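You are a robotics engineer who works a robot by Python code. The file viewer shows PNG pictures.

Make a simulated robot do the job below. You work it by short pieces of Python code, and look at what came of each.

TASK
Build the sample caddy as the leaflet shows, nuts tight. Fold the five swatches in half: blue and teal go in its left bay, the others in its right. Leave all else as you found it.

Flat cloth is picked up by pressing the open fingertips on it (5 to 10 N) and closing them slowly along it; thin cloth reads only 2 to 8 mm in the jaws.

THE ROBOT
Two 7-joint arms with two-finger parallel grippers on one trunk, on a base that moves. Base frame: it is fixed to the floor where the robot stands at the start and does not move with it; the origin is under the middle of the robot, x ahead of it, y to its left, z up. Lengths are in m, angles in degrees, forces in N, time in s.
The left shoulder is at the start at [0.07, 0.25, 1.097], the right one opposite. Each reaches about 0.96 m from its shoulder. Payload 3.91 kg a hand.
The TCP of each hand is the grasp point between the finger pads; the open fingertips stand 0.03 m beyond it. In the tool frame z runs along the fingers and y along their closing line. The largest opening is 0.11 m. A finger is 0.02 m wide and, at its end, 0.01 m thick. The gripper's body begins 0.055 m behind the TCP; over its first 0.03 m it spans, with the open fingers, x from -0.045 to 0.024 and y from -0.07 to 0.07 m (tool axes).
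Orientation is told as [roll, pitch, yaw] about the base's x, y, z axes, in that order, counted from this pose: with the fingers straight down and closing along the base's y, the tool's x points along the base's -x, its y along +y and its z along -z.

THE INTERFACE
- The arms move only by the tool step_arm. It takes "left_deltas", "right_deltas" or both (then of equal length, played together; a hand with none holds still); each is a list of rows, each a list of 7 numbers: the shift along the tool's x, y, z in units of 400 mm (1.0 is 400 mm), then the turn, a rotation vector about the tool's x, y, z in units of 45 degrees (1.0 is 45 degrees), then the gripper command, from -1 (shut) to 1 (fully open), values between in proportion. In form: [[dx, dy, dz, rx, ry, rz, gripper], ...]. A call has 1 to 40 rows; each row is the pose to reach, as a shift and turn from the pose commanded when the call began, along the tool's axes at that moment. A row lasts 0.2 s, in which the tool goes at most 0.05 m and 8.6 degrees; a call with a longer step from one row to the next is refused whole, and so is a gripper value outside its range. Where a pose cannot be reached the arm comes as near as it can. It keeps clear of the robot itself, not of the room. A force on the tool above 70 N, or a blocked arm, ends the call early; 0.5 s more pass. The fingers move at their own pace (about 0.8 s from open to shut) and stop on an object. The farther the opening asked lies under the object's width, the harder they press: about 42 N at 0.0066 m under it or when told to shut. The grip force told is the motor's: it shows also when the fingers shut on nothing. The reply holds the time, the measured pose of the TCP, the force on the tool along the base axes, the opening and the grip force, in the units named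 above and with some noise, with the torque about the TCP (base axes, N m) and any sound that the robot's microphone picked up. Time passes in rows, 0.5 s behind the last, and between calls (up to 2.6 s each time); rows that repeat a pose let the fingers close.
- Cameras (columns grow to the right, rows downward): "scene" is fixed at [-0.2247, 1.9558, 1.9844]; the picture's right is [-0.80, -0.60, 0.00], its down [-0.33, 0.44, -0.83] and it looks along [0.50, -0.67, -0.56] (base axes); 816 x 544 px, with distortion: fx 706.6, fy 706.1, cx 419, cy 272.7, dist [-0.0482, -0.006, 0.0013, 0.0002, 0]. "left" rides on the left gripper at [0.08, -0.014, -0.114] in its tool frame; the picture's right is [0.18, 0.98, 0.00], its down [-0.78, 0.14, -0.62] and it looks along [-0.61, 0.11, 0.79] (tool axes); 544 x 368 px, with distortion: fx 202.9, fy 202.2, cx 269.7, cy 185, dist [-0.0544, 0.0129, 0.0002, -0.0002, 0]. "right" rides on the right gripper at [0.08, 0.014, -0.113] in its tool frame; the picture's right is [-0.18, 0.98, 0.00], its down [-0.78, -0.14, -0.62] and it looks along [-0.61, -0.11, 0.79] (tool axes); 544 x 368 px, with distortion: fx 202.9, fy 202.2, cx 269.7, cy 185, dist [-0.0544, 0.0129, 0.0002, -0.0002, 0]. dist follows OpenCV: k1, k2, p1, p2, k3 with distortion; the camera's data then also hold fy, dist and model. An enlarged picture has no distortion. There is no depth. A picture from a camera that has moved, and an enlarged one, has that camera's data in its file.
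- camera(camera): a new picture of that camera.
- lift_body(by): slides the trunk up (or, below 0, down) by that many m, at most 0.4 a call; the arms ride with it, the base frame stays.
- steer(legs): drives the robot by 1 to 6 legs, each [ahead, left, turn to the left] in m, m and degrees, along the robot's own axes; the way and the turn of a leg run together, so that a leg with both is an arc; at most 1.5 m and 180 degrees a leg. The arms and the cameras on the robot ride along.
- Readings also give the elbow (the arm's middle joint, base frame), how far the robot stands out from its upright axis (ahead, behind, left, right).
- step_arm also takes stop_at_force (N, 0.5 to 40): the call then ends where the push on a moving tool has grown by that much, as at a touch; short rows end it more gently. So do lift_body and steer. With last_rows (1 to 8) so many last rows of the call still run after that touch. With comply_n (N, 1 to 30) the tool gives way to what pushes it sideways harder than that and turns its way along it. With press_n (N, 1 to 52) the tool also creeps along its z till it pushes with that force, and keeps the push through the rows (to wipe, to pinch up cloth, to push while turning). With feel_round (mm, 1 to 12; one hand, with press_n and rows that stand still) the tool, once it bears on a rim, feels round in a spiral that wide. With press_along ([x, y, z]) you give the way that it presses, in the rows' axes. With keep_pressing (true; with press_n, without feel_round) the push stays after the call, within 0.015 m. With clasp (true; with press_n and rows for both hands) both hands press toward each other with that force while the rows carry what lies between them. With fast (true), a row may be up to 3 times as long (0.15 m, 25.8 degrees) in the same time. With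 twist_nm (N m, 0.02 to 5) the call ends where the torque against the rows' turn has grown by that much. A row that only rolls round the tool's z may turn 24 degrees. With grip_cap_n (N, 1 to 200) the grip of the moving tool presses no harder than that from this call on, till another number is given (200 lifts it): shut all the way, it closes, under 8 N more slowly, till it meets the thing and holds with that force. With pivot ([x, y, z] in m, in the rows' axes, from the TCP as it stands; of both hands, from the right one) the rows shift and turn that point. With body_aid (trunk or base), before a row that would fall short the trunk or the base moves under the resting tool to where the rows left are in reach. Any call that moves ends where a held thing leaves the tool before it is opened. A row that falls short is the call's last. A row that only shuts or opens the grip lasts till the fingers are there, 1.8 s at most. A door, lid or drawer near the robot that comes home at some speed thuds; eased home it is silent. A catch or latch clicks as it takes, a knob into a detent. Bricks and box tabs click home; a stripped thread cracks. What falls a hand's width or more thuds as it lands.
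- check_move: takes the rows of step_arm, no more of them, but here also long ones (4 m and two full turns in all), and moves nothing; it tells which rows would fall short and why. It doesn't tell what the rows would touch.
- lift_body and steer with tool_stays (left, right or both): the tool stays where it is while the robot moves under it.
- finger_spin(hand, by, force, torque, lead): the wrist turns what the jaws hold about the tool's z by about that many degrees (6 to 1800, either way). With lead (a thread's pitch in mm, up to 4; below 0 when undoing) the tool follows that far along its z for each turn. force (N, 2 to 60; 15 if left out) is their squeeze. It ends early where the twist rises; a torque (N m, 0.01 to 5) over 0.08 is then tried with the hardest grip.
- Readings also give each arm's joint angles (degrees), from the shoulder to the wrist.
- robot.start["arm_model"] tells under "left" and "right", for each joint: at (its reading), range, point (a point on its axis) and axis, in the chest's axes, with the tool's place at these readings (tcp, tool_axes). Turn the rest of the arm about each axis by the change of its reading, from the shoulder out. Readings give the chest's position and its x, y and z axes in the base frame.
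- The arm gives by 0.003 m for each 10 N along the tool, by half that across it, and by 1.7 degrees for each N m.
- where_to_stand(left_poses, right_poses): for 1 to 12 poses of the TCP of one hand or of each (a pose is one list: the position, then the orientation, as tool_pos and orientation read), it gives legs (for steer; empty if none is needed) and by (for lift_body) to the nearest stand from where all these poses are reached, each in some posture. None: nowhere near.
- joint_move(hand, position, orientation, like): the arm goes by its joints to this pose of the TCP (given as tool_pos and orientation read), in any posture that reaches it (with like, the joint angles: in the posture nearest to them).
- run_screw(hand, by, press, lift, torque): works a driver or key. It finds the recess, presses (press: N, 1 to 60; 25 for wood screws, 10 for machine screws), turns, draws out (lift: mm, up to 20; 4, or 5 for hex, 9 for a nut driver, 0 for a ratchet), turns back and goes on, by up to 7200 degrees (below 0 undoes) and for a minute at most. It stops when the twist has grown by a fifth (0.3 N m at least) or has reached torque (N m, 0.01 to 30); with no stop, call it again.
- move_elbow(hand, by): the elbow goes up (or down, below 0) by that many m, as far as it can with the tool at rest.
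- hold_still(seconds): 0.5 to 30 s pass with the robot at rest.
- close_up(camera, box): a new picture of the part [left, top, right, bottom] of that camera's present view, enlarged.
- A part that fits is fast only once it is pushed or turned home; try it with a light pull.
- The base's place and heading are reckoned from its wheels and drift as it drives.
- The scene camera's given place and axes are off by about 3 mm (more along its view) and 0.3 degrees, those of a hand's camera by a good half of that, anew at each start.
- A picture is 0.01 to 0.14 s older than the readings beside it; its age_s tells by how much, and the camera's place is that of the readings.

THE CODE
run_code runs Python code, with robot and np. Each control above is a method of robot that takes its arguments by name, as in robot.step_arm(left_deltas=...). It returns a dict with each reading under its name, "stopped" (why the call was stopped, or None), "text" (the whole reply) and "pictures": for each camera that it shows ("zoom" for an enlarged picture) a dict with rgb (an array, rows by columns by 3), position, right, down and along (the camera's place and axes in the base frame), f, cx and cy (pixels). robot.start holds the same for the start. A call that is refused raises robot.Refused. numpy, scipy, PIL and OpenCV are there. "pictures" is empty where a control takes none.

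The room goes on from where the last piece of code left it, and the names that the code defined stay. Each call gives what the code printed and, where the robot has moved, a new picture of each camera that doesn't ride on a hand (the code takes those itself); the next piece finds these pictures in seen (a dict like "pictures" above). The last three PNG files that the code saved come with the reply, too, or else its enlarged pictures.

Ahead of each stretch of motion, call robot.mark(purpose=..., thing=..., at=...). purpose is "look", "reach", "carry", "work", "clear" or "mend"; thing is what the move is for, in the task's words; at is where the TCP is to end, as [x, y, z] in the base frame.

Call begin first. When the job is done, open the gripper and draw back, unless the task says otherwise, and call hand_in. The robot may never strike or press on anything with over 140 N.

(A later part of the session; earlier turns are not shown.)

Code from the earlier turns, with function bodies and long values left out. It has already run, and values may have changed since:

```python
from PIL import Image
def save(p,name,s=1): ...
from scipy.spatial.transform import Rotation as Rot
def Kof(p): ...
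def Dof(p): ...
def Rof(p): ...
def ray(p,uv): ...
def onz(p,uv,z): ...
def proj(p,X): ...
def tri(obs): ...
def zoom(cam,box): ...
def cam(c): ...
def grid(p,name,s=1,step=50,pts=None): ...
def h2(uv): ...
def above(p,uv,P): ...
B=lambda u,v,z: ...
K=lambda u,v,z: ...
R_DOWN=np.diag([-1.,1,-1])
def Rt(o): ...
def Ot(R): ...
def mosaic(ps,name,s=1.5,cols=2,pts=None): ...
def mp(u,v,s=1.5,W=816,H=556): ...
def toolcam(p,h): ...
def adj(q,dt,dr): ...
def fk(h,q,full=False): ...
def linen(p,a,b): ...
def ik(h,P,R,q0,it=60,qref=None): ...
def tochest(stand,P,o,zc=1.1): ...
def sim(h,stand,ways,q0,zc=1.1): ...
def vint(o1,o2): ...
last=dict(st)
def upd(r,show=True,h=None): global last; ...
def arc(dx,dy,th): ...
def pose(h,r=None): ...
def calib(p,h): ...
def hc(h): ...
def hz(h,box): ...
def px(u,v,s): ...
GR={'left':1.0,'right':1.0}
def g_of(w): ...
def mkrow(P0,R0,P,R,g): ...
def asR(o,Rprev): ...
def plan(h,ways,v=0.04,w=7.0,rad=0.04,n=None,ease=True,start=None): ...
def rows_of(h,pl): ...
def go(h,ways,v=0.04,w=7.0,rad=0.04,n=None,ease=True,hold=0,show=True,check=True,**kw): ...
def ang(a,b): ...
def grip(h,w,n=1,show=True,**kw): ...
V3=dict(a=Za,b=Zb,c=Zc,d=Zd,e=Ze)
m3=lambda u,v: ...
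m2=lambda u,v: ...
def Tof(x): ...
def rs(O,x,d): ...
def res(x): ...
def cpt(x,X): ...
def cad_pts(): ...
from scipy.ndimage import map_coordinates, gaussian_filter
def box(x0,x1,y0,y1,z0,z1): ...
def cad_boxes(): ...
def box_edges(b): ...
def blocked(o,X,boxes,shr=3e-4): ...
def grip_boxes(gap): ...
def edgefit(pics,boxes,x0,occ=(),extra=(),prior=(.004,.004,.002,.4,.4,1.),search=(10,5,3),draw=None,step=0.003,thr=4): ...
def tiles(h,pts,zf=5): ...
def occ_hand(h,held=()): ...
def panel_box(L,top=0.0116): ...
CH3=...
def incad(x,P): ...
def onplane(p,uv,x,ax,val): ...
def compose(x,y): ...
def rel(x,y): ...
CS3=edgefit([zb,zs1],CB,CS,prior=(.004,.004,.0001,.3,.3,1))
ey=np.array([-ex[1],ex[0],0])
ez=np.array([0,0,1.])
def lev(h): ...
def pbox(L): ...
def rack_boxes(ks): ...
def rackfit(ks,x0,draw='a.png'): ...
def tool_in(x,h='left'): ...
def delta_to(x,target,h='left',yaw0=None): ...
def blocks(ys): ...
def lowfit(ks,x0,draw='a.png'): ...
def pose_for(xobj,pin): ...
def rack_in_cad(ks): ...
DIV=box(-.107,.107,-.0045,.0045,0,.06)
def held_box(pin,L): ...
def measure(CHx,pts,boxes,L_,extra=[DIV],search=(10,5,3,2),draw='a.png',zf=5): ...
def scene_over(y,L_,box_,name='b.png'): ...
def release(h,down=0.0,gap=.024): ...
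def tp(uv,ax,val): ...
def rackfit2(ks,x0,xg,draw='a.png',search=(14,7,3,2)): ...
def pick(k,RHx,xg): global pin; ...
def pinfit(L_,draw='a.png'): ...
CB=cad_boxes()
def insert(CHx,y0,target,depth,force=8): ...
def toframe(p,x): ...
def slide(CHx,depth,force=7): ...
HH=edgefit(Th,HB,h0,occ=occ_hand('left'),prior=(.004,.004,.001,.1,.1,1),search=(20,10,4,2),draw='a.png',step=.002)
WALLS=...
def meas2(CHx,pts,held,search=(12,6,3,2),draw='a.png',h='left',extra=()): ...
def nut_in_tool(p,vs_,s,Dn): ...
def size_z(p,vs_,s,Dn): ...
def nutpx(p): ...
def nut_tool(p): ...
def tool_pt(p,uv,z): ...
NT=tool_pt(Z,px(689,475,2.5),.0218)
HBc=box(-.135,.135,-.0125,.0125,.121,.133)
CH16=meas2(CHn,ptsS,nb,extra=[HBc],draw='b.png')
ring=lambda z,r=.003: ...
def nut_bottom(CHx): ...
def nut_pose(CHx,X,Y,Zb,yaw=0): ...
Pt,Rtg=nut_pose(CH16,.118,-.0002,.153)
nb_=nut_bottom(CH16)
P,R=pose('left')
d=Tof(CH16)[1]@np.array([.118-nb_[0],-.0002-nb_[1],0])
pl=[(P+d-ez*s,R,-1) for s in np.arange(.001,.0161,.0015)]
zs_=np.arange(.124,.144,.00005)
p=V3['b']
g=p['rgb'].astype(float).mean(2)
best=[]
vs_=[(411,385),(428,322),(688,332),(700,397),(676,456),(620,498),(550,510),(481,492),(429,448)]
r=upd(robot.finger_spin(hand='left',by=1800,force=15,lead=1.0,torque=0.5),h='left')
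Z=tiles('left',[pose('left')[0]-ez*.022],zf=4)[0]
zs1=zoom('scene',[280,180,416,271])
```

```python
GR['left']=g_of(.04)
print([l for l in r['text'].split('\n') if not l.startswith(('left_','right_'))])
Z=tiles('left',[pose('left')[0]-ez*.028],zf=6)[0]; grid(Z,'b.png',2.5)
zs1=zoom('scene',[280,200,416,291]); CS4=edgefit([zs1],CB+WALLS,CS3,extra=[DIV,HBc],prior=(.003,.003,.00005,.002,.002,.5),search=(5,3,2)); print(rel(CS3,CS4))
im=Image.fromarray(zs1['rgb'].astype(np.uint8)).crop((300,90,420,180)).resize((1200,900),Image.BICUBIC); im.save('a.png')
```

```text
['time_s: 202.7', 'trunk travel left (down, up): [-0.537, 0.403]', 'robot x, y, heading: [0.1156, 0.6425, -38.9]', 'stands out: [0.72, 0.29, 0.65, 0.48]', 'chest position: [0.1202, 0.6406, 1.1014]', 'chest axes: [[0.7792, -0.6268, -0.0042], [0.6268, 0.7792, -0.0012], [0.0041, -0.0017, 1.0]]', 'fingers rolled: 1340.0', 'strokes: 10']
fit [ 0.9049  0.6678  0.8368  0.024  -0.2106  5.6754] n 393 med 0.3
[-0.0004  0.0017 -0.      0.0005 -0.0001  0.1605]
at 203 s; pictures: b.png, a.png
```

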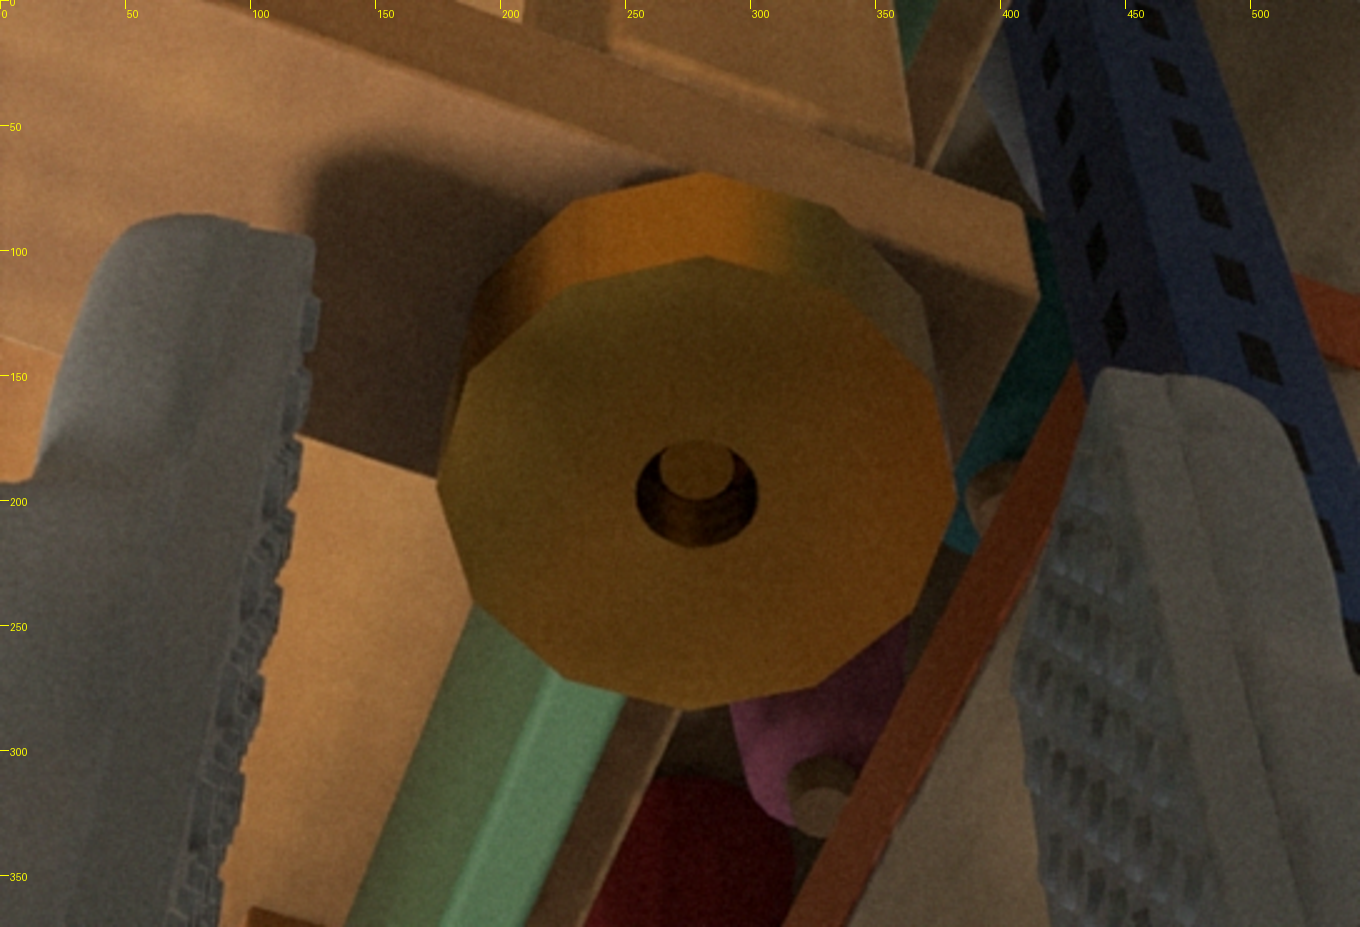

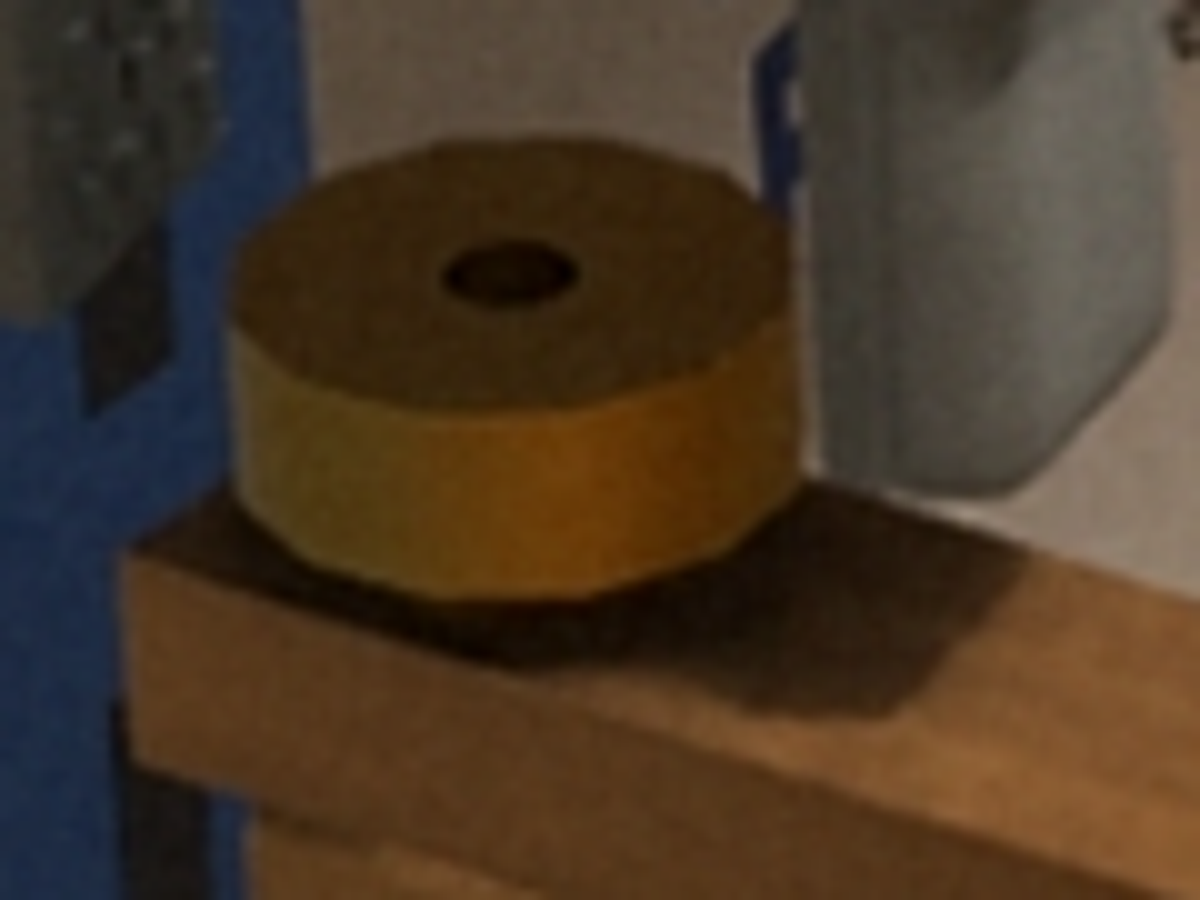

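```python
print('nut top',onplane(zs1,(350.7,116.8),CS4,0,.118),onplane(zs1,(350.7,116.8),CS4,1,0.0))
print('handle corner',onplane(zs1,(300+12.0,90+54.5),CS4,0,.135))
v2=[(706,255),(836,289),(930,380),(958,496),(913,611),(817,686),(690,712),(567,681),(472,602),(437,486),(467,373),(573,283)]
c=nut_in_tool(Z,v2,2.5,.028); print(c)
```

```text
nut top [0.118  0.0003 0.1496] [0.1182 0.     0.1495]
handle corner [0.135  0.0103 0.1341]
[-0.0015  0.001   0.0291]
at 203 s; pictures: none, as the robot has not moved
```

```python
P,R=pose('left'); Pg=P+R@np.array([-.0012,.001,.0083])
r=go('left',[(Pg,[-.6,-.1,-72.8],.038)],v=0.005,show=False)
r=upd(robot.finger_spin(hand='left',by=1080,force=15,lead=2.0,torque=0.5),h='left'); GR['left']=g_of(last['left_finger_gap'])
def nutlook(Xs):
    global Z,zs1,CS4
    Z=tiles('left',[pose('left')[0]-ez*.024],zf=6)[0]; grid(Z,'b.png',2)
    zs1=zoom('scene',[290,200,426,291]); CS4=edgefit([zs1],CB+WALLS,CS4,extra=[DIV,HBc],prior=(.003,.003,.00005,.002,.002,.5),search=(5,3,2)); print('caddy moved',rel(CS3,CS4))
    u_,v_=np.round(proj(zs1,cpt(CS4,[Xs,0,.14]))[0]).astype(int)
    Image.fromarray(zs1['rgb'].astype(np.uint8)).crop((u_-60,v_-45,u_+60,v_+45)).resize((1200,900),Image.BICUBIC).save('a.png'); return u_-60,v_-45
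org=nutlook(.118)
```

```text
left pos [1.011, 0.6822, 1.0071] ori [-1.0, 0.8, -34.5] F [-0.3, 0.2, -0.2] M [0.0, -0.04, 0.01] gap 0.0428 gf 0.1 q [-56.8, 130.6, 39.1, 56.1, 122.0, -83.5, -0.6] elb [0.695, 0.877, 1.2359]
t 230.6 stopped the twist at the wrist rose to the torque asked for {'left_mean force': [-0.24, 0.04, 0.08], 'right_mean force': [0.27, 0.04, -0.03], 'fingers rolled': 125.0, 'strokes': 6}
fit [ 0.9049  0.668   0.8368  0.0237 -0.2108  5.6679] n 437 med 0.36
caddy moved [-0.0004  0.0019 -0.      0.0002 -0.0003  0.153 ]
at 231 s; pictures: scene, b.png, a.png
```

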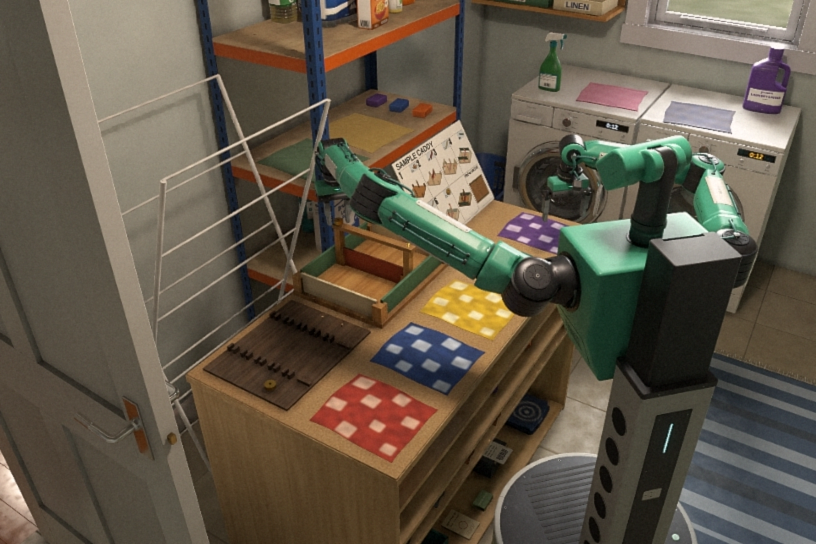

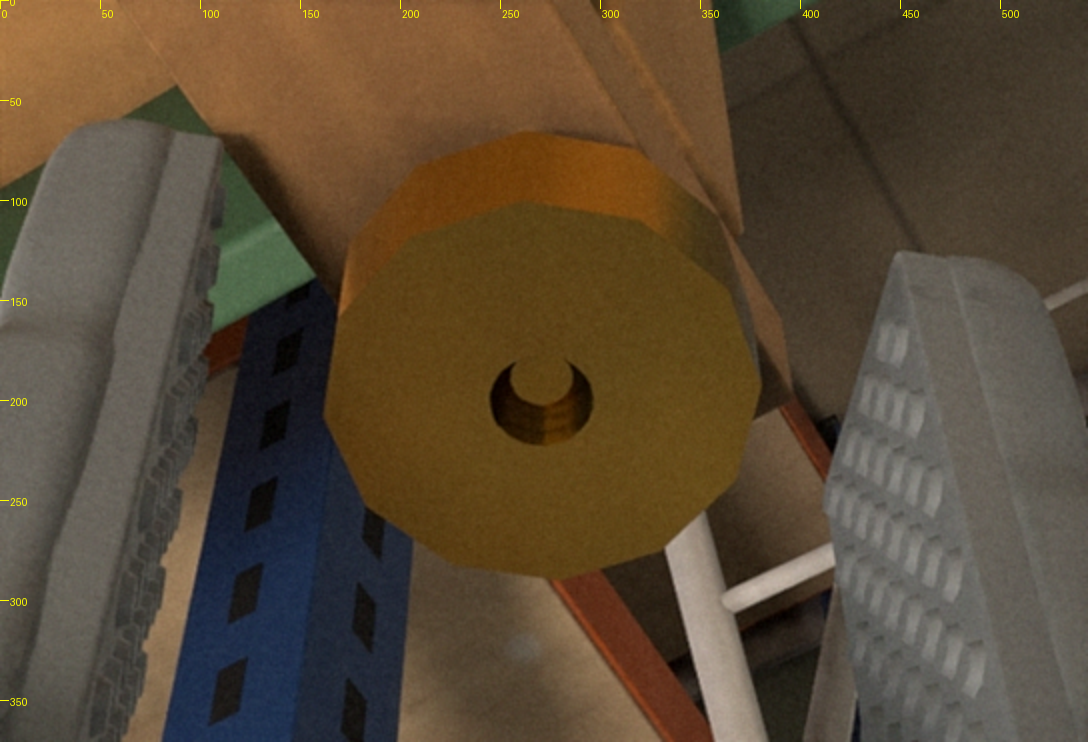

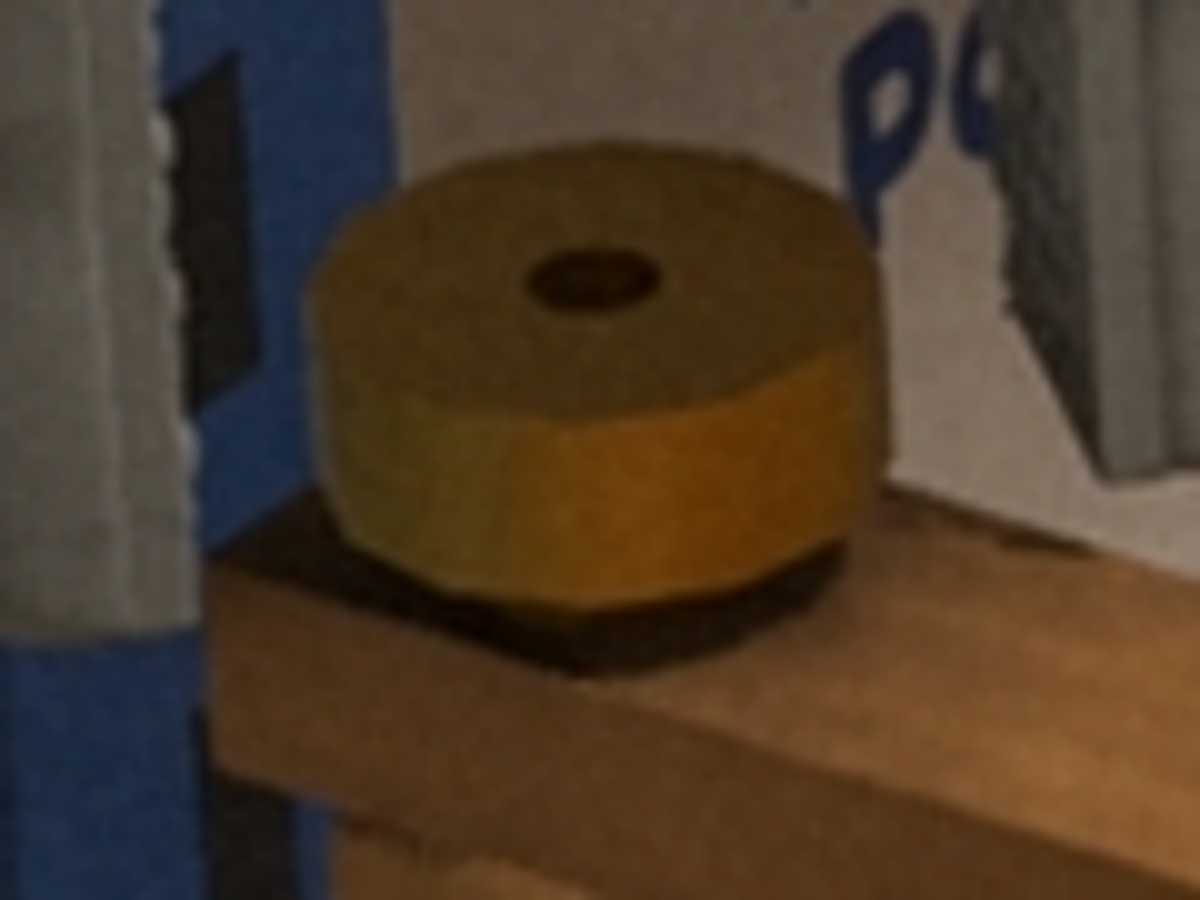

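```python
N1=cpt(HH,[-.1048,.0433,.006]); N1[2]=0.8445; print(N1)
robot.mark(purpose='clear',thing='first nut',at=[1.011,0.682,1.04])
P,R=pose('left')
Ph=N1+ez*.075; o=[-.7,-.2,6.5]
robot.mark(purpose='reach',thing='second nut',at=(N1+ez*.021).tolist())
r=go('left',[(P+ez*.035,R),((0.90,0.92,1.01),-10),(Ph+ez*.02-ey*.02,o),(Ph,o,.04)],v=0.045,w=8,rad=0.025)
Zh=tiles('left',[N1],zf=6)[0]; grid(Zh,'a.png',2.5)
```

```text
[0.7813 1.1793 0.8445]
left pos [0.7797, 1.1785, 0.9189] ori [-0.8, -0.2, 6.8] F [-0.4, 0.3, -0.5] M [-0.03, -0.05, 0.01] gap 0.0398 gf 0.0 q [-49.1, 58.1, 80.7, 85.5, 66.5, -113.0, 6.2] elb [0.433, 1.1569, 0.9719]
t 234.9 stopped None {"left joints allow a turn about the tool's z of": [180.0, -160.0]}
at 235 s; pictures: scene, a.png
```

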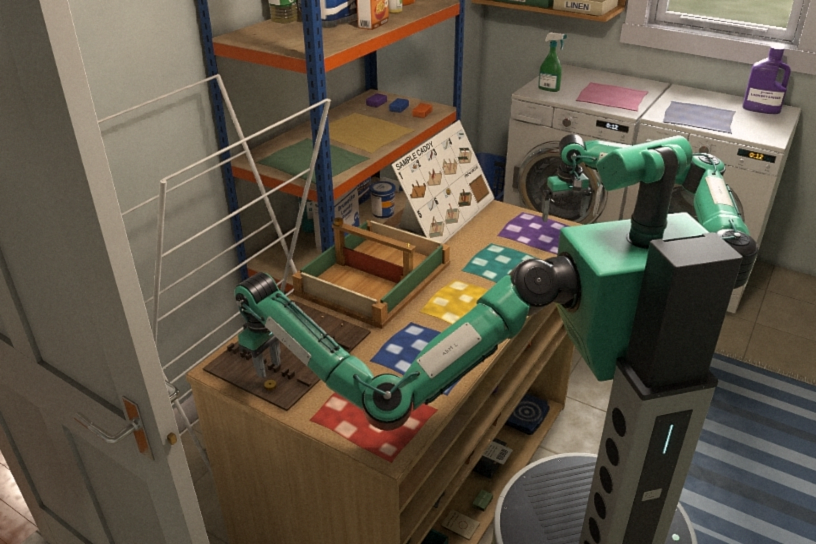

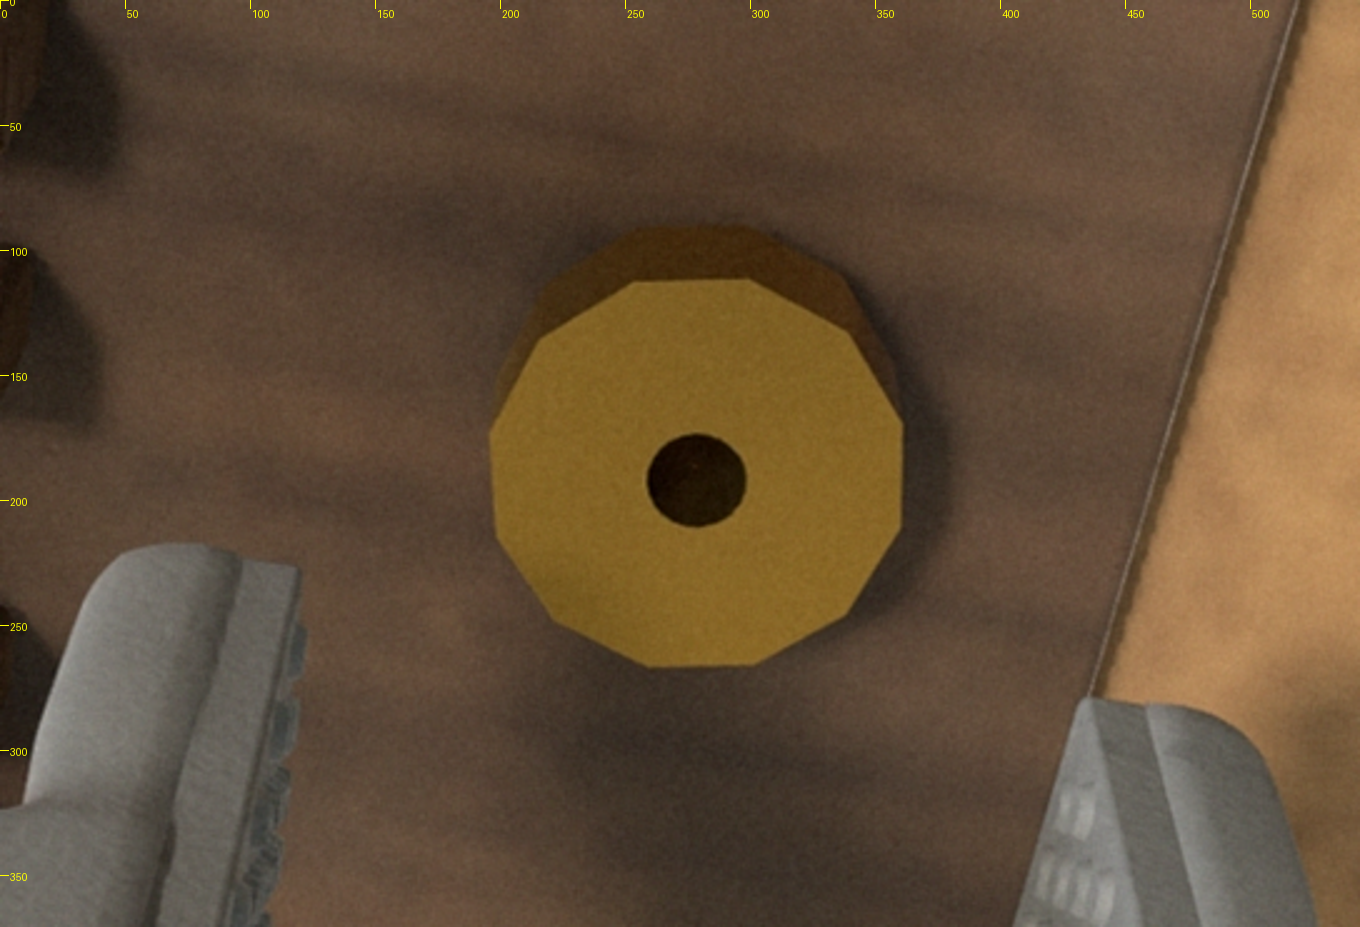

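```python
vh=[(634,282),(750,278),(849,331),(903,423),(901,527),(846,615),(755,665),(647,667),(554,621),(496,536),(489,434),(540,338)]
c=size_z(Zh,vh,2.5,.028); V=np.array([onz(Zh,px(*v,2.5),c[2]) for v in vh]); yw=np.mean([ang(c,v)%30 for v in V]); print(c,yw)
o=[-.7,-.2,yw]; R=Rt(o); Pg=c-R@np.array([0,0,.0195])
r=go('left',[(Pg+ez*.025,o,.038),(Pg,o,.038)],v=0.02,rad=0.008)
Z=tiles('left',[c],zf=5)[0]; a=nut_tool(Z); print('auto',a,'corrected',a+[-.0008,.0002,.0014]); grid(Z,'a.png',2.5)
```

```text
[0.7812 1.1801 0.845 ] 3.79002575266357
left pos [0.7813, 1.1807, 0.8648] ori [-0.5, -0.4, 3.8] F [0.1, 0.3, -0.4] M [-0.04, 0.02, 0.0] gap 0.0398 gf 0.1 q [-49.3, 55.7, 74.5, 84.7, 66.2, -105.8, 2.8] elb [0.4201, 1.1571, 0.9611]
t 236.2 stopped None {"left joints allow a turn about the tool's z of": [170.0, -170.0]}
auto [ 0.0011 -0.0004  0.0188] corrected [ 0.0003 -0.0002  0.0202]
at 236 s; pictures: scene, a.png
```

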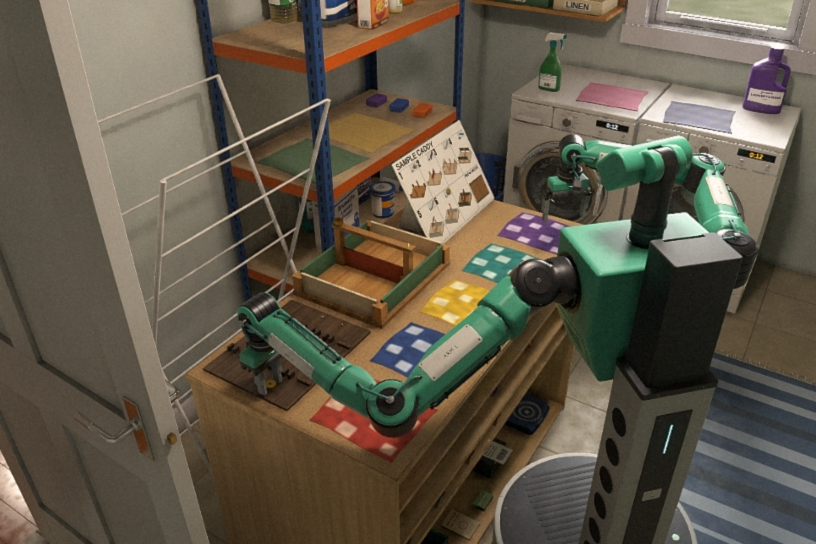

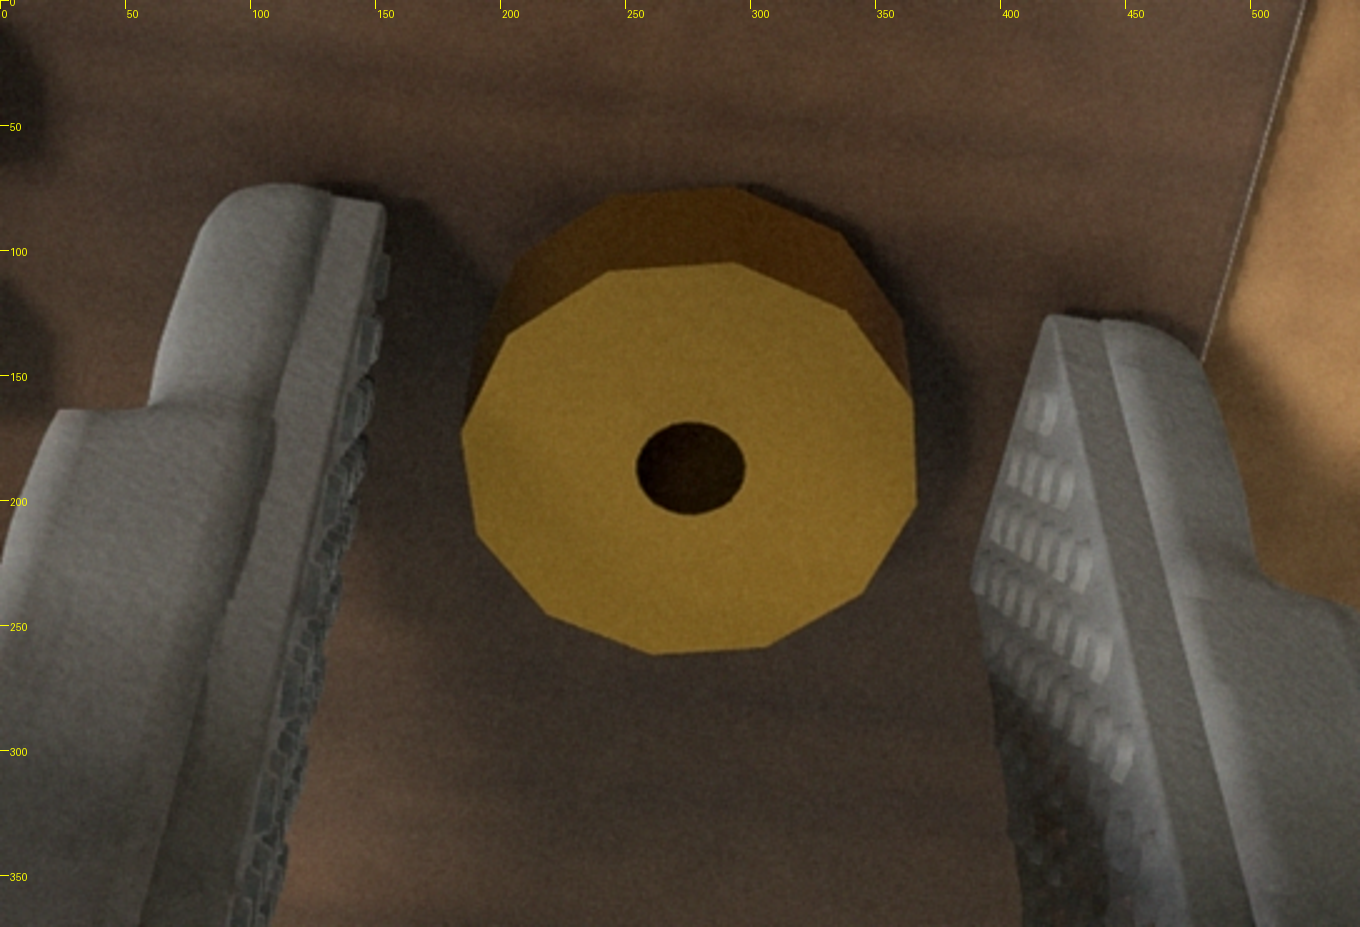

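```python
r=grip('left',0)
CHn=np.array([0.8915,0.669,0.838,-.6,0.3,6.5])
Sn=cpt(CHn,[-.118,0,.148]); Ph=Sn+ez*.066; print(Ph)
robot.mark(purpose='carry',thing='second nut',at=(Sn+ez*.028).tolist())
P,R=pose('left')
r=go('left',[(P+ez*.05,R),((0.775,0.80,1.055),CHn[3:]),(Ph,CHn[3:])],v=0.04,w=8,rad=0.03)
ptsT=[[-.125,.165,.03],[-.125,-.165,.03],[-.135,.08,.03],[-.135,-.08,.03],[-.04,.17,.03],[-.06,-.17,.03]]
nb=[box(-.016,.016,-.015,.015,.018,.037)]
CH17=meas2(CHn,ptsT,nb,extra=[HBc],draw='b.png')
Z=tiles('left',[Sn+ez*.008],zf=6)[0]
ring=lambda X,z,r=.003:[[X+r*np.cos(a),r*np.sin(a),z] for a in np.arange(0,6.28,.785)]
grid(Z,'a.png',3,pts=cpt(CH17,ring(-.118,.1335)+ring(-.118,.147)))
```

```text
left pos [0.7816, 1.1803, 0.8649] ori [-0.5, -0.3, 3.8] F [-0.1, -0.1, 0.2] M [-0.05, 0.0, 0.0] gap 0.0268 gf 42.4 q [-49.2, 55.8, 74.4, 84.7, 66.2, -105.8, 2.8] elb [0.4201, 1.1571, 0.9611]
t 237.0 stopped None {'left_mean force': [-0.32, 0.24, 0.19], 'right_mean force': [0.02, 0.08, -0.16], "left joints allow a turn about the tool's z of": [170.0, -170.0]}
[0.7749 0.6573 1.0526]
left pos [0.7736, 0.6574, 1.0538] ori [-0.6, 0.4, 6.1] F [-0.2, 0.2, -0.9] M [-0.02, -0.02, 0.0] gap 0.0268 gf 42.1 q [-46.5, 109.9, 59.9, 108.1, 106.9, -95.9, 80.1] elb [0.65, 1.0091, 1.199]
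t 240.9 stopped None {"left joints allow a turn about the tool's z of": [250.0, -90.0]}
fit [ 0.8933  0.6703  0.8384 -0.1226  0.1627  6.6325] n 720 med 0.5
at 241 s; pictures: scene, b.png, a.png
```

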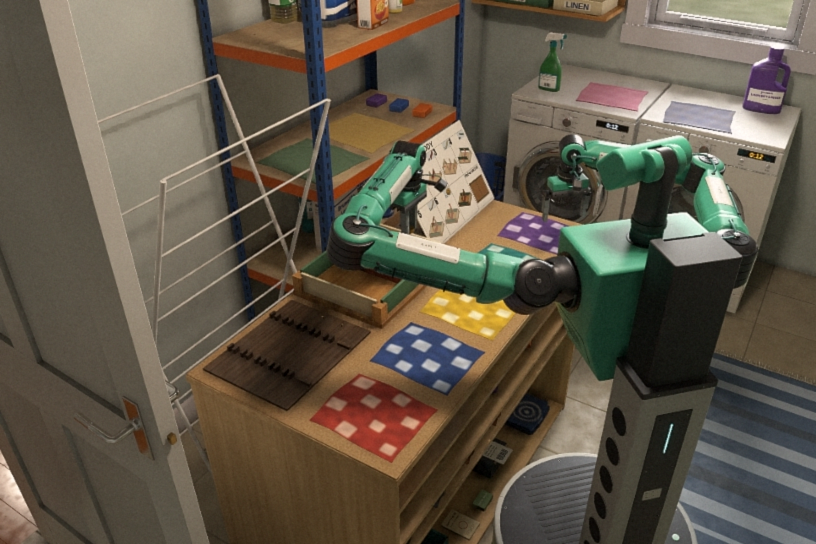

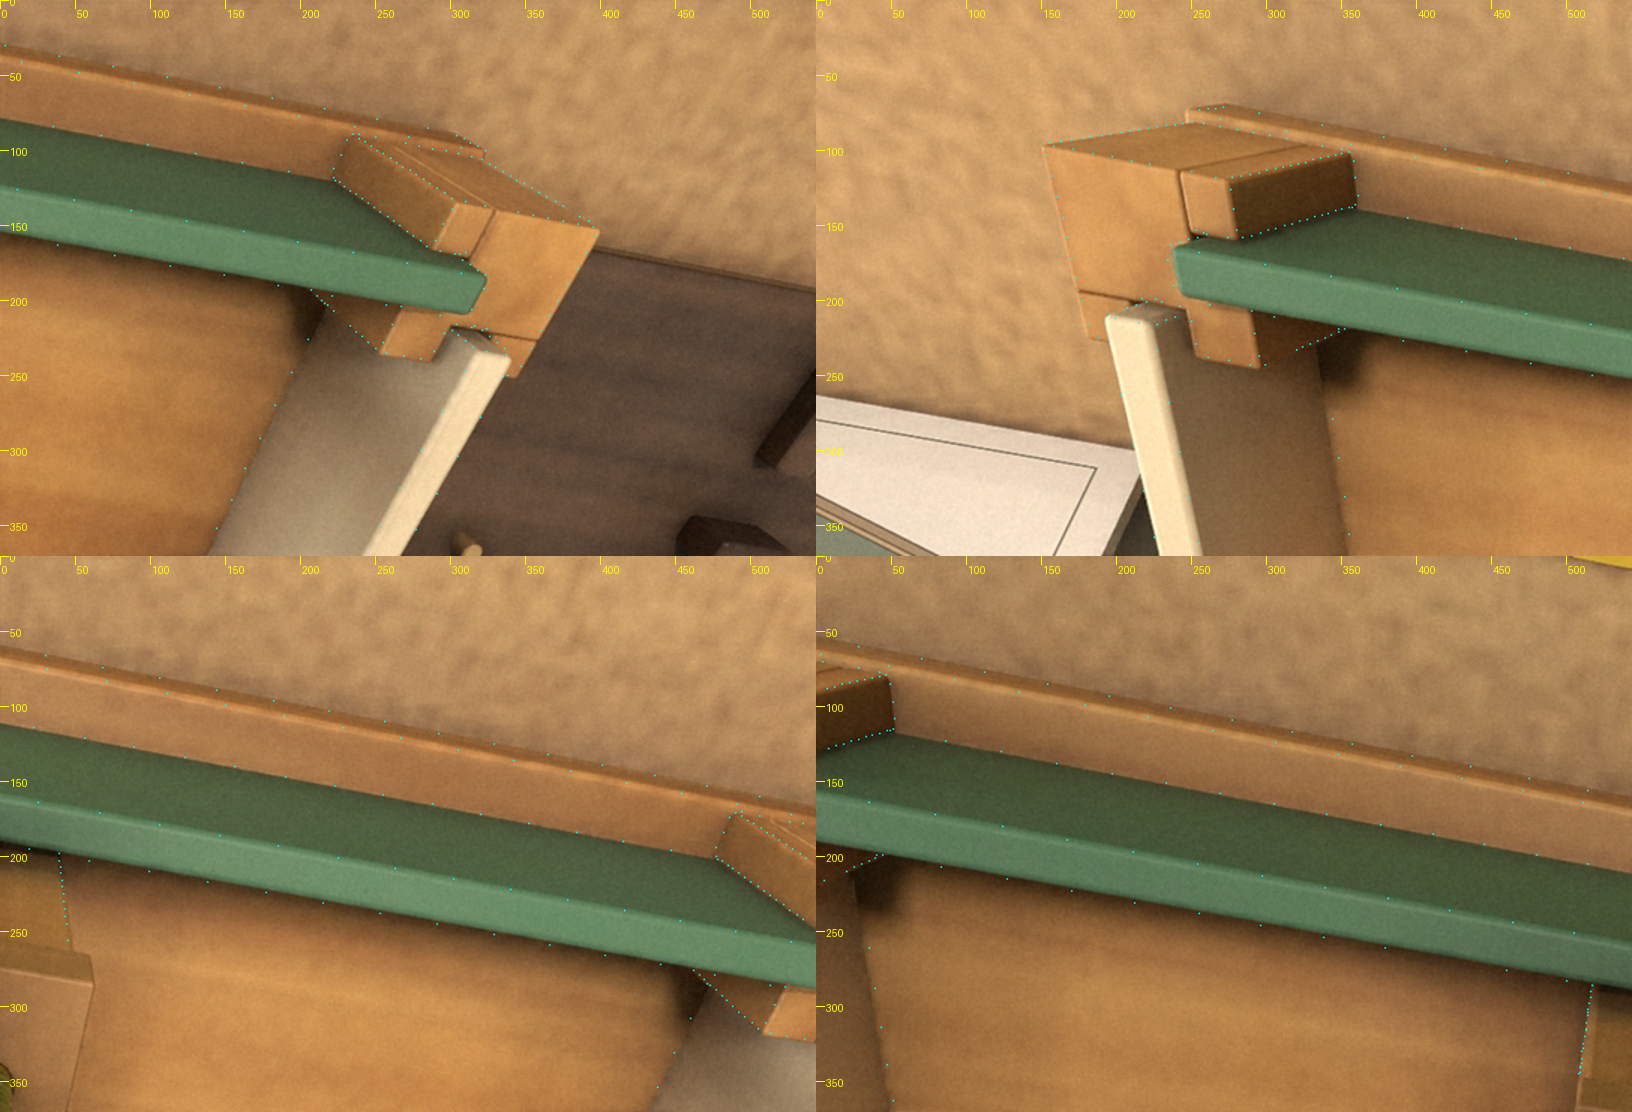

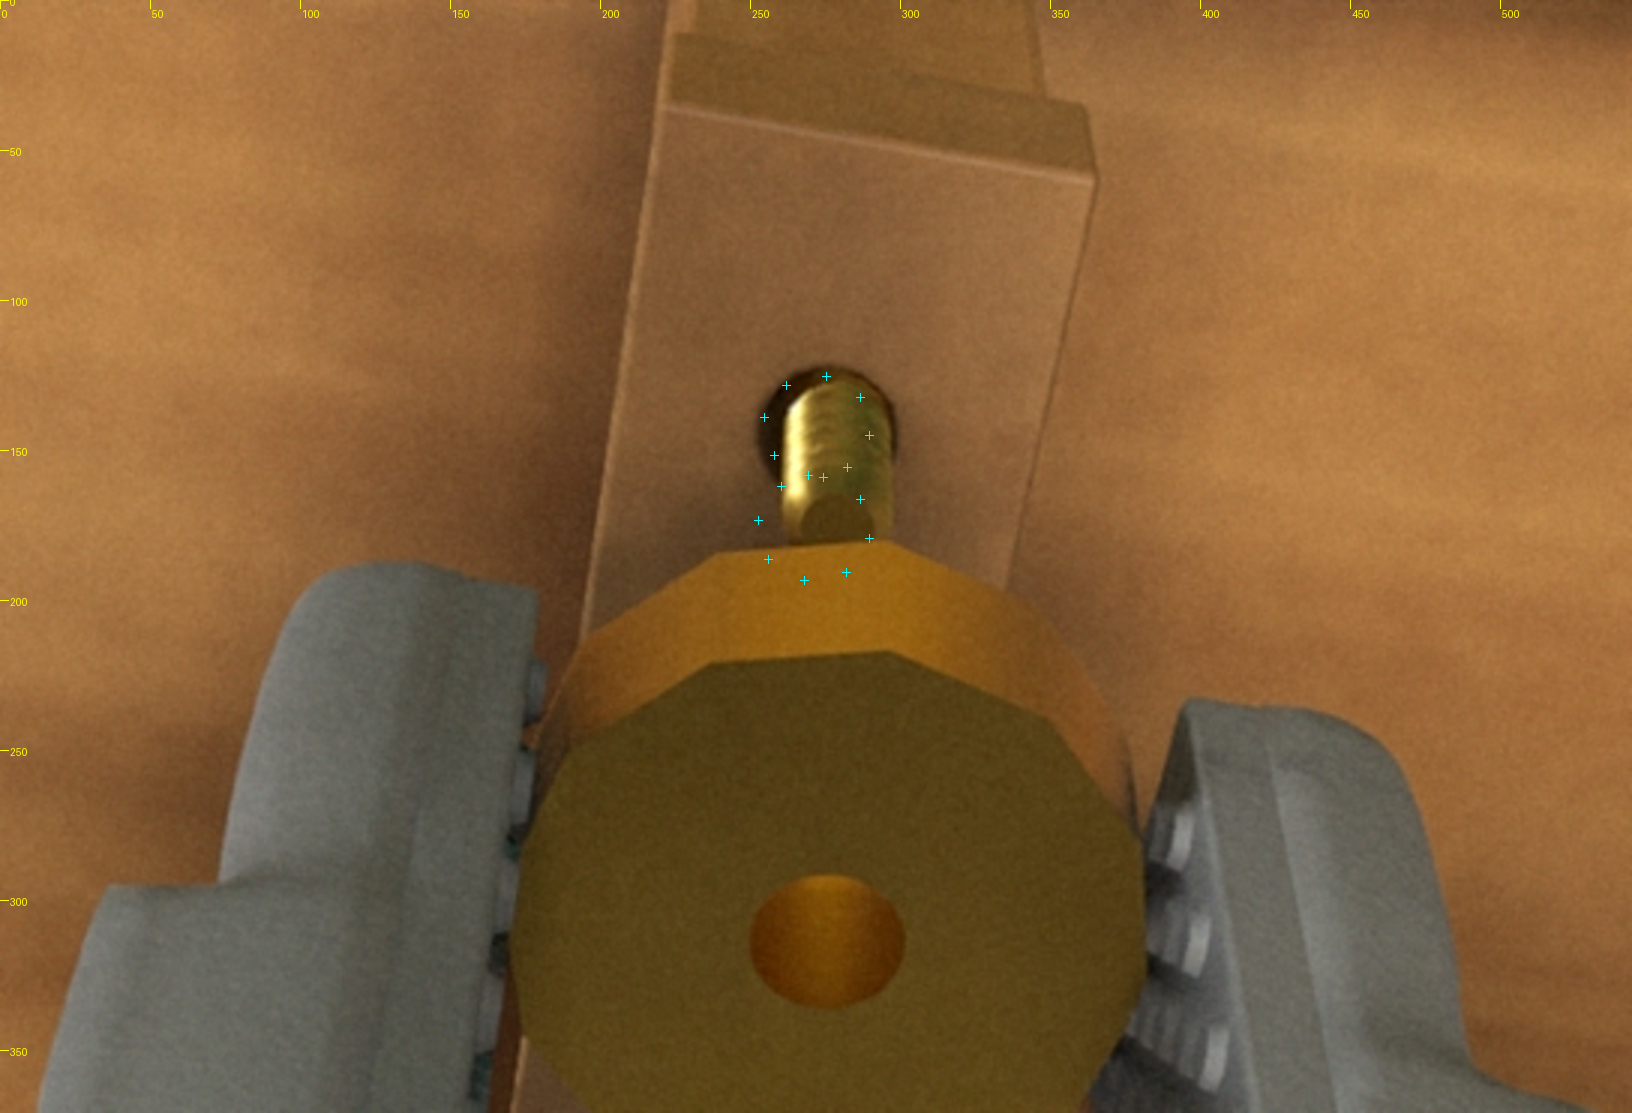

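```python
NT=tool_pt(Z,m3(827,941),.0200); print(NT)
CH17c=compose(CH17,[0,0,0,-.4,0.1,0])
S_=onplane(Z,m3(838,528),CH17c,2,.147); print(S_, nut_bottom(CH17c))
Pt,Rtg=nut_pose(CH17c,S_[0],S_[1],.157)
r=go('left',[(Pt+ez*.012,Rtg),(Pt,Rtg)],v=0.01,rad=0.004); nb_=nut_bottom(CH17c); print(nb_)
robot.mark(purpose='work',thing='second nut (set on the near stud and screw tight)',at=(Pt-ez*.018).tolist())
P,R=pose('left'); d=Tof(CH17c)[1]@np.array([S_[0]-nb_[0],S_[1]-nb_[1],0])
pl=[(P+d-ez*s,R,-1) for s in np.arange(.001,.0191,.0015)]
r=upd(robot.step_arm(left_deltas=rows_of('left',pl),stop_at_force=3),h='left'); print(nut_bottom(CH17c))
```

```text
[0.0005 0.0002 0.02  ]
[-0.1187  0.0002  0.147 ] [-0.122  -0.0008  0.1848]
left pos [0.7771, 0.659, 1.0264] ori [-0.6, 0.5, 6.6] F [-0.2, 0.0, -0.6] M [-0.01, -0.02, 0.0] gap 0.0268 gf 42.4 q [-48.1, 109.0, 57.9, 109.0, 105.0, -92.9, 80.2] elb [0.6511, 1.011, 1.1909]
t 242.2 stopped None {"left joints allow a turn about the tool's z of": [250.0, -90.0]}
[-0.1183  0.0006  0.1575]
left pos [0.7764, 0.658, 1.0135] ori [-0.6, 0.5, 6.6] F [-0.7, -0.8, -2.1] M [0.03, -0.01, 0.0] gap 0.0268 gf 42.0 q [-48.8, 108.8, 57.0, 109.6, 104.2, -91.4, 80.4] elb [0.6511, 1.0109, 1.189]
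t 244.7 stopped stopped in row 10 (left hand): the force on the tool changed by as much as was asked; the commanded pose now lies on the row's line, as far along as the tool got {"left joints allow a turn about the tool's z of": [250.0, -90.0], 'stopped in row 10 (left hand)': "the force on the tool changed by as much as was asked; the commanded pose now lies on the row's line, as far along as the tool got"}
[-0.1191 -0.0002  0.1446]
at 245 s; pictures: scene
```

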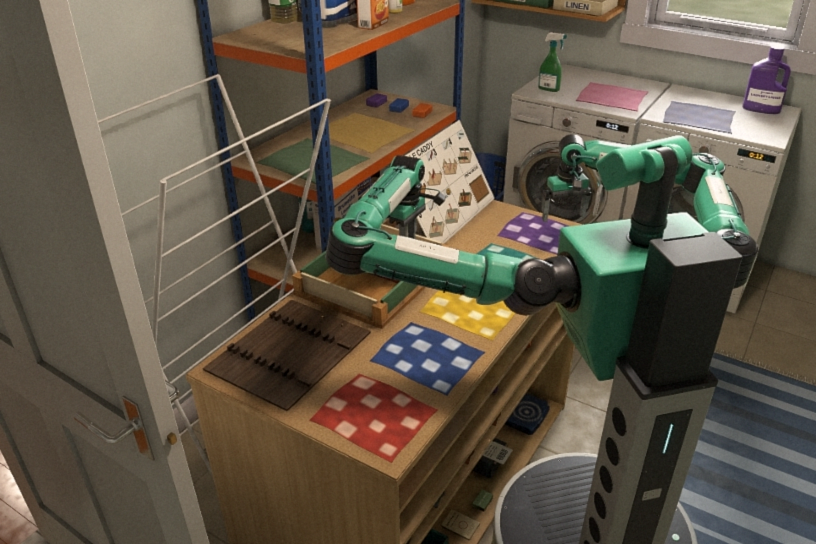

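```python
r=robot.finger_spin(hand='left',by=1800,force=15,lead=2.0,torque=0.5)
print(r['text'])
upd(r,False,'left')
GR['left']=g_of(last['left_finger_gap'])
```

```text
time_s: 306.4
left_tool_pos: [0.777, 0.6563, 1.0119]
left_orientation: [1.0, -0.2, 136.6]
left_contact_force: [-0.2, 0.2, -0.2]
left_mean force: [-0.41, -0.29, 0.02]
left_moment: [-0.03, -0.01, -0.01]
left_finger_gap: 0.0427
left_grip_force: 0.0
left_joint angles: [-32.6, 115.4, 34.7, 109.2, 110.7, -82.2, -152.6]
left_elbow: [0.637, 1.0011, 1.245]
right_tool_pos: [0.5271, 0.235, 0.9859]
right_orientation: [-0.1, -0.2, -38.3]
right_contact_force: [0.2, 0.2, 0.0]
right_mean force: [0.22, 0.17, 0.0]
right_moment: [-0.03, 0.04, 0.01]
right_finger_gap: 0.11
right_grip_force: 0.1
right_joint angles: [94.3, 25.4, -84.3, 96.9, -85.5, 96.9, -108.6]
right_elbow: [0.205, 0.053, 1.131]
trunk travel left (down, up): [-0.537, 0.403]
robot x, y, heading: [0.1156, 0.6426, -38.9]
stands out: [0.63, 0.29, 0.69, 0.47]
chest position: [0.1196, 0.6411, 1.1009]
chest axes: [[0.7794, -0.6266, -0.0037], [0.6266, 0.7794, -0.0012], [0.0036, -0.0014, 1.0]]
fingers rolled: 1670.0
strokes: 10
at 306 s; pictures: scene
```

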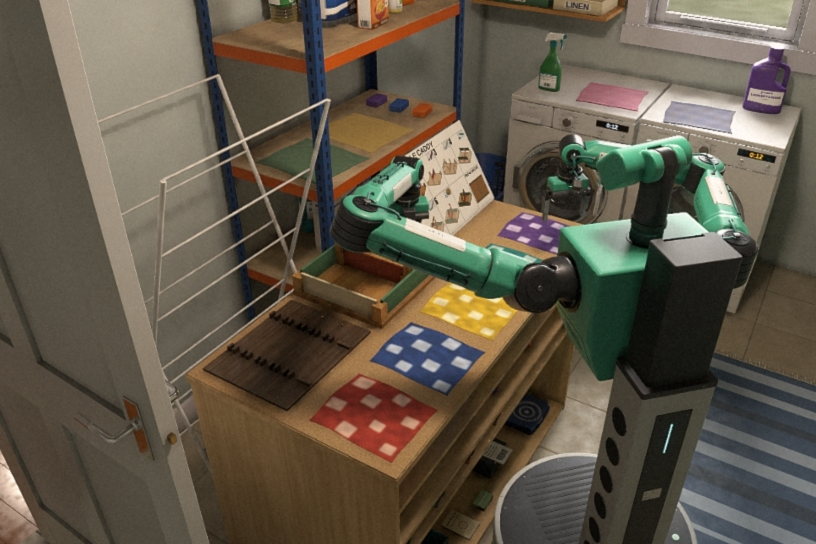

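```python
import inspect
print(nutlook(-.118))
print(pose('left')[0], incad(CH17c,pose('left')[0]))
```

```text
fit [ 0.9047  0.6682  0.8368  0.0237 -0.2111  5.5512] n 325 med 0.44
caddy moved [-0.0005  0.0021 -0.     -0.0003 -0.0006  0.0363]
(np.int64(646), np.int64(223))
[0.777  0.6563 1.0119] [-0.118  -0.002   0.1729]
at 306 s; pictures: b.png, a.png
```

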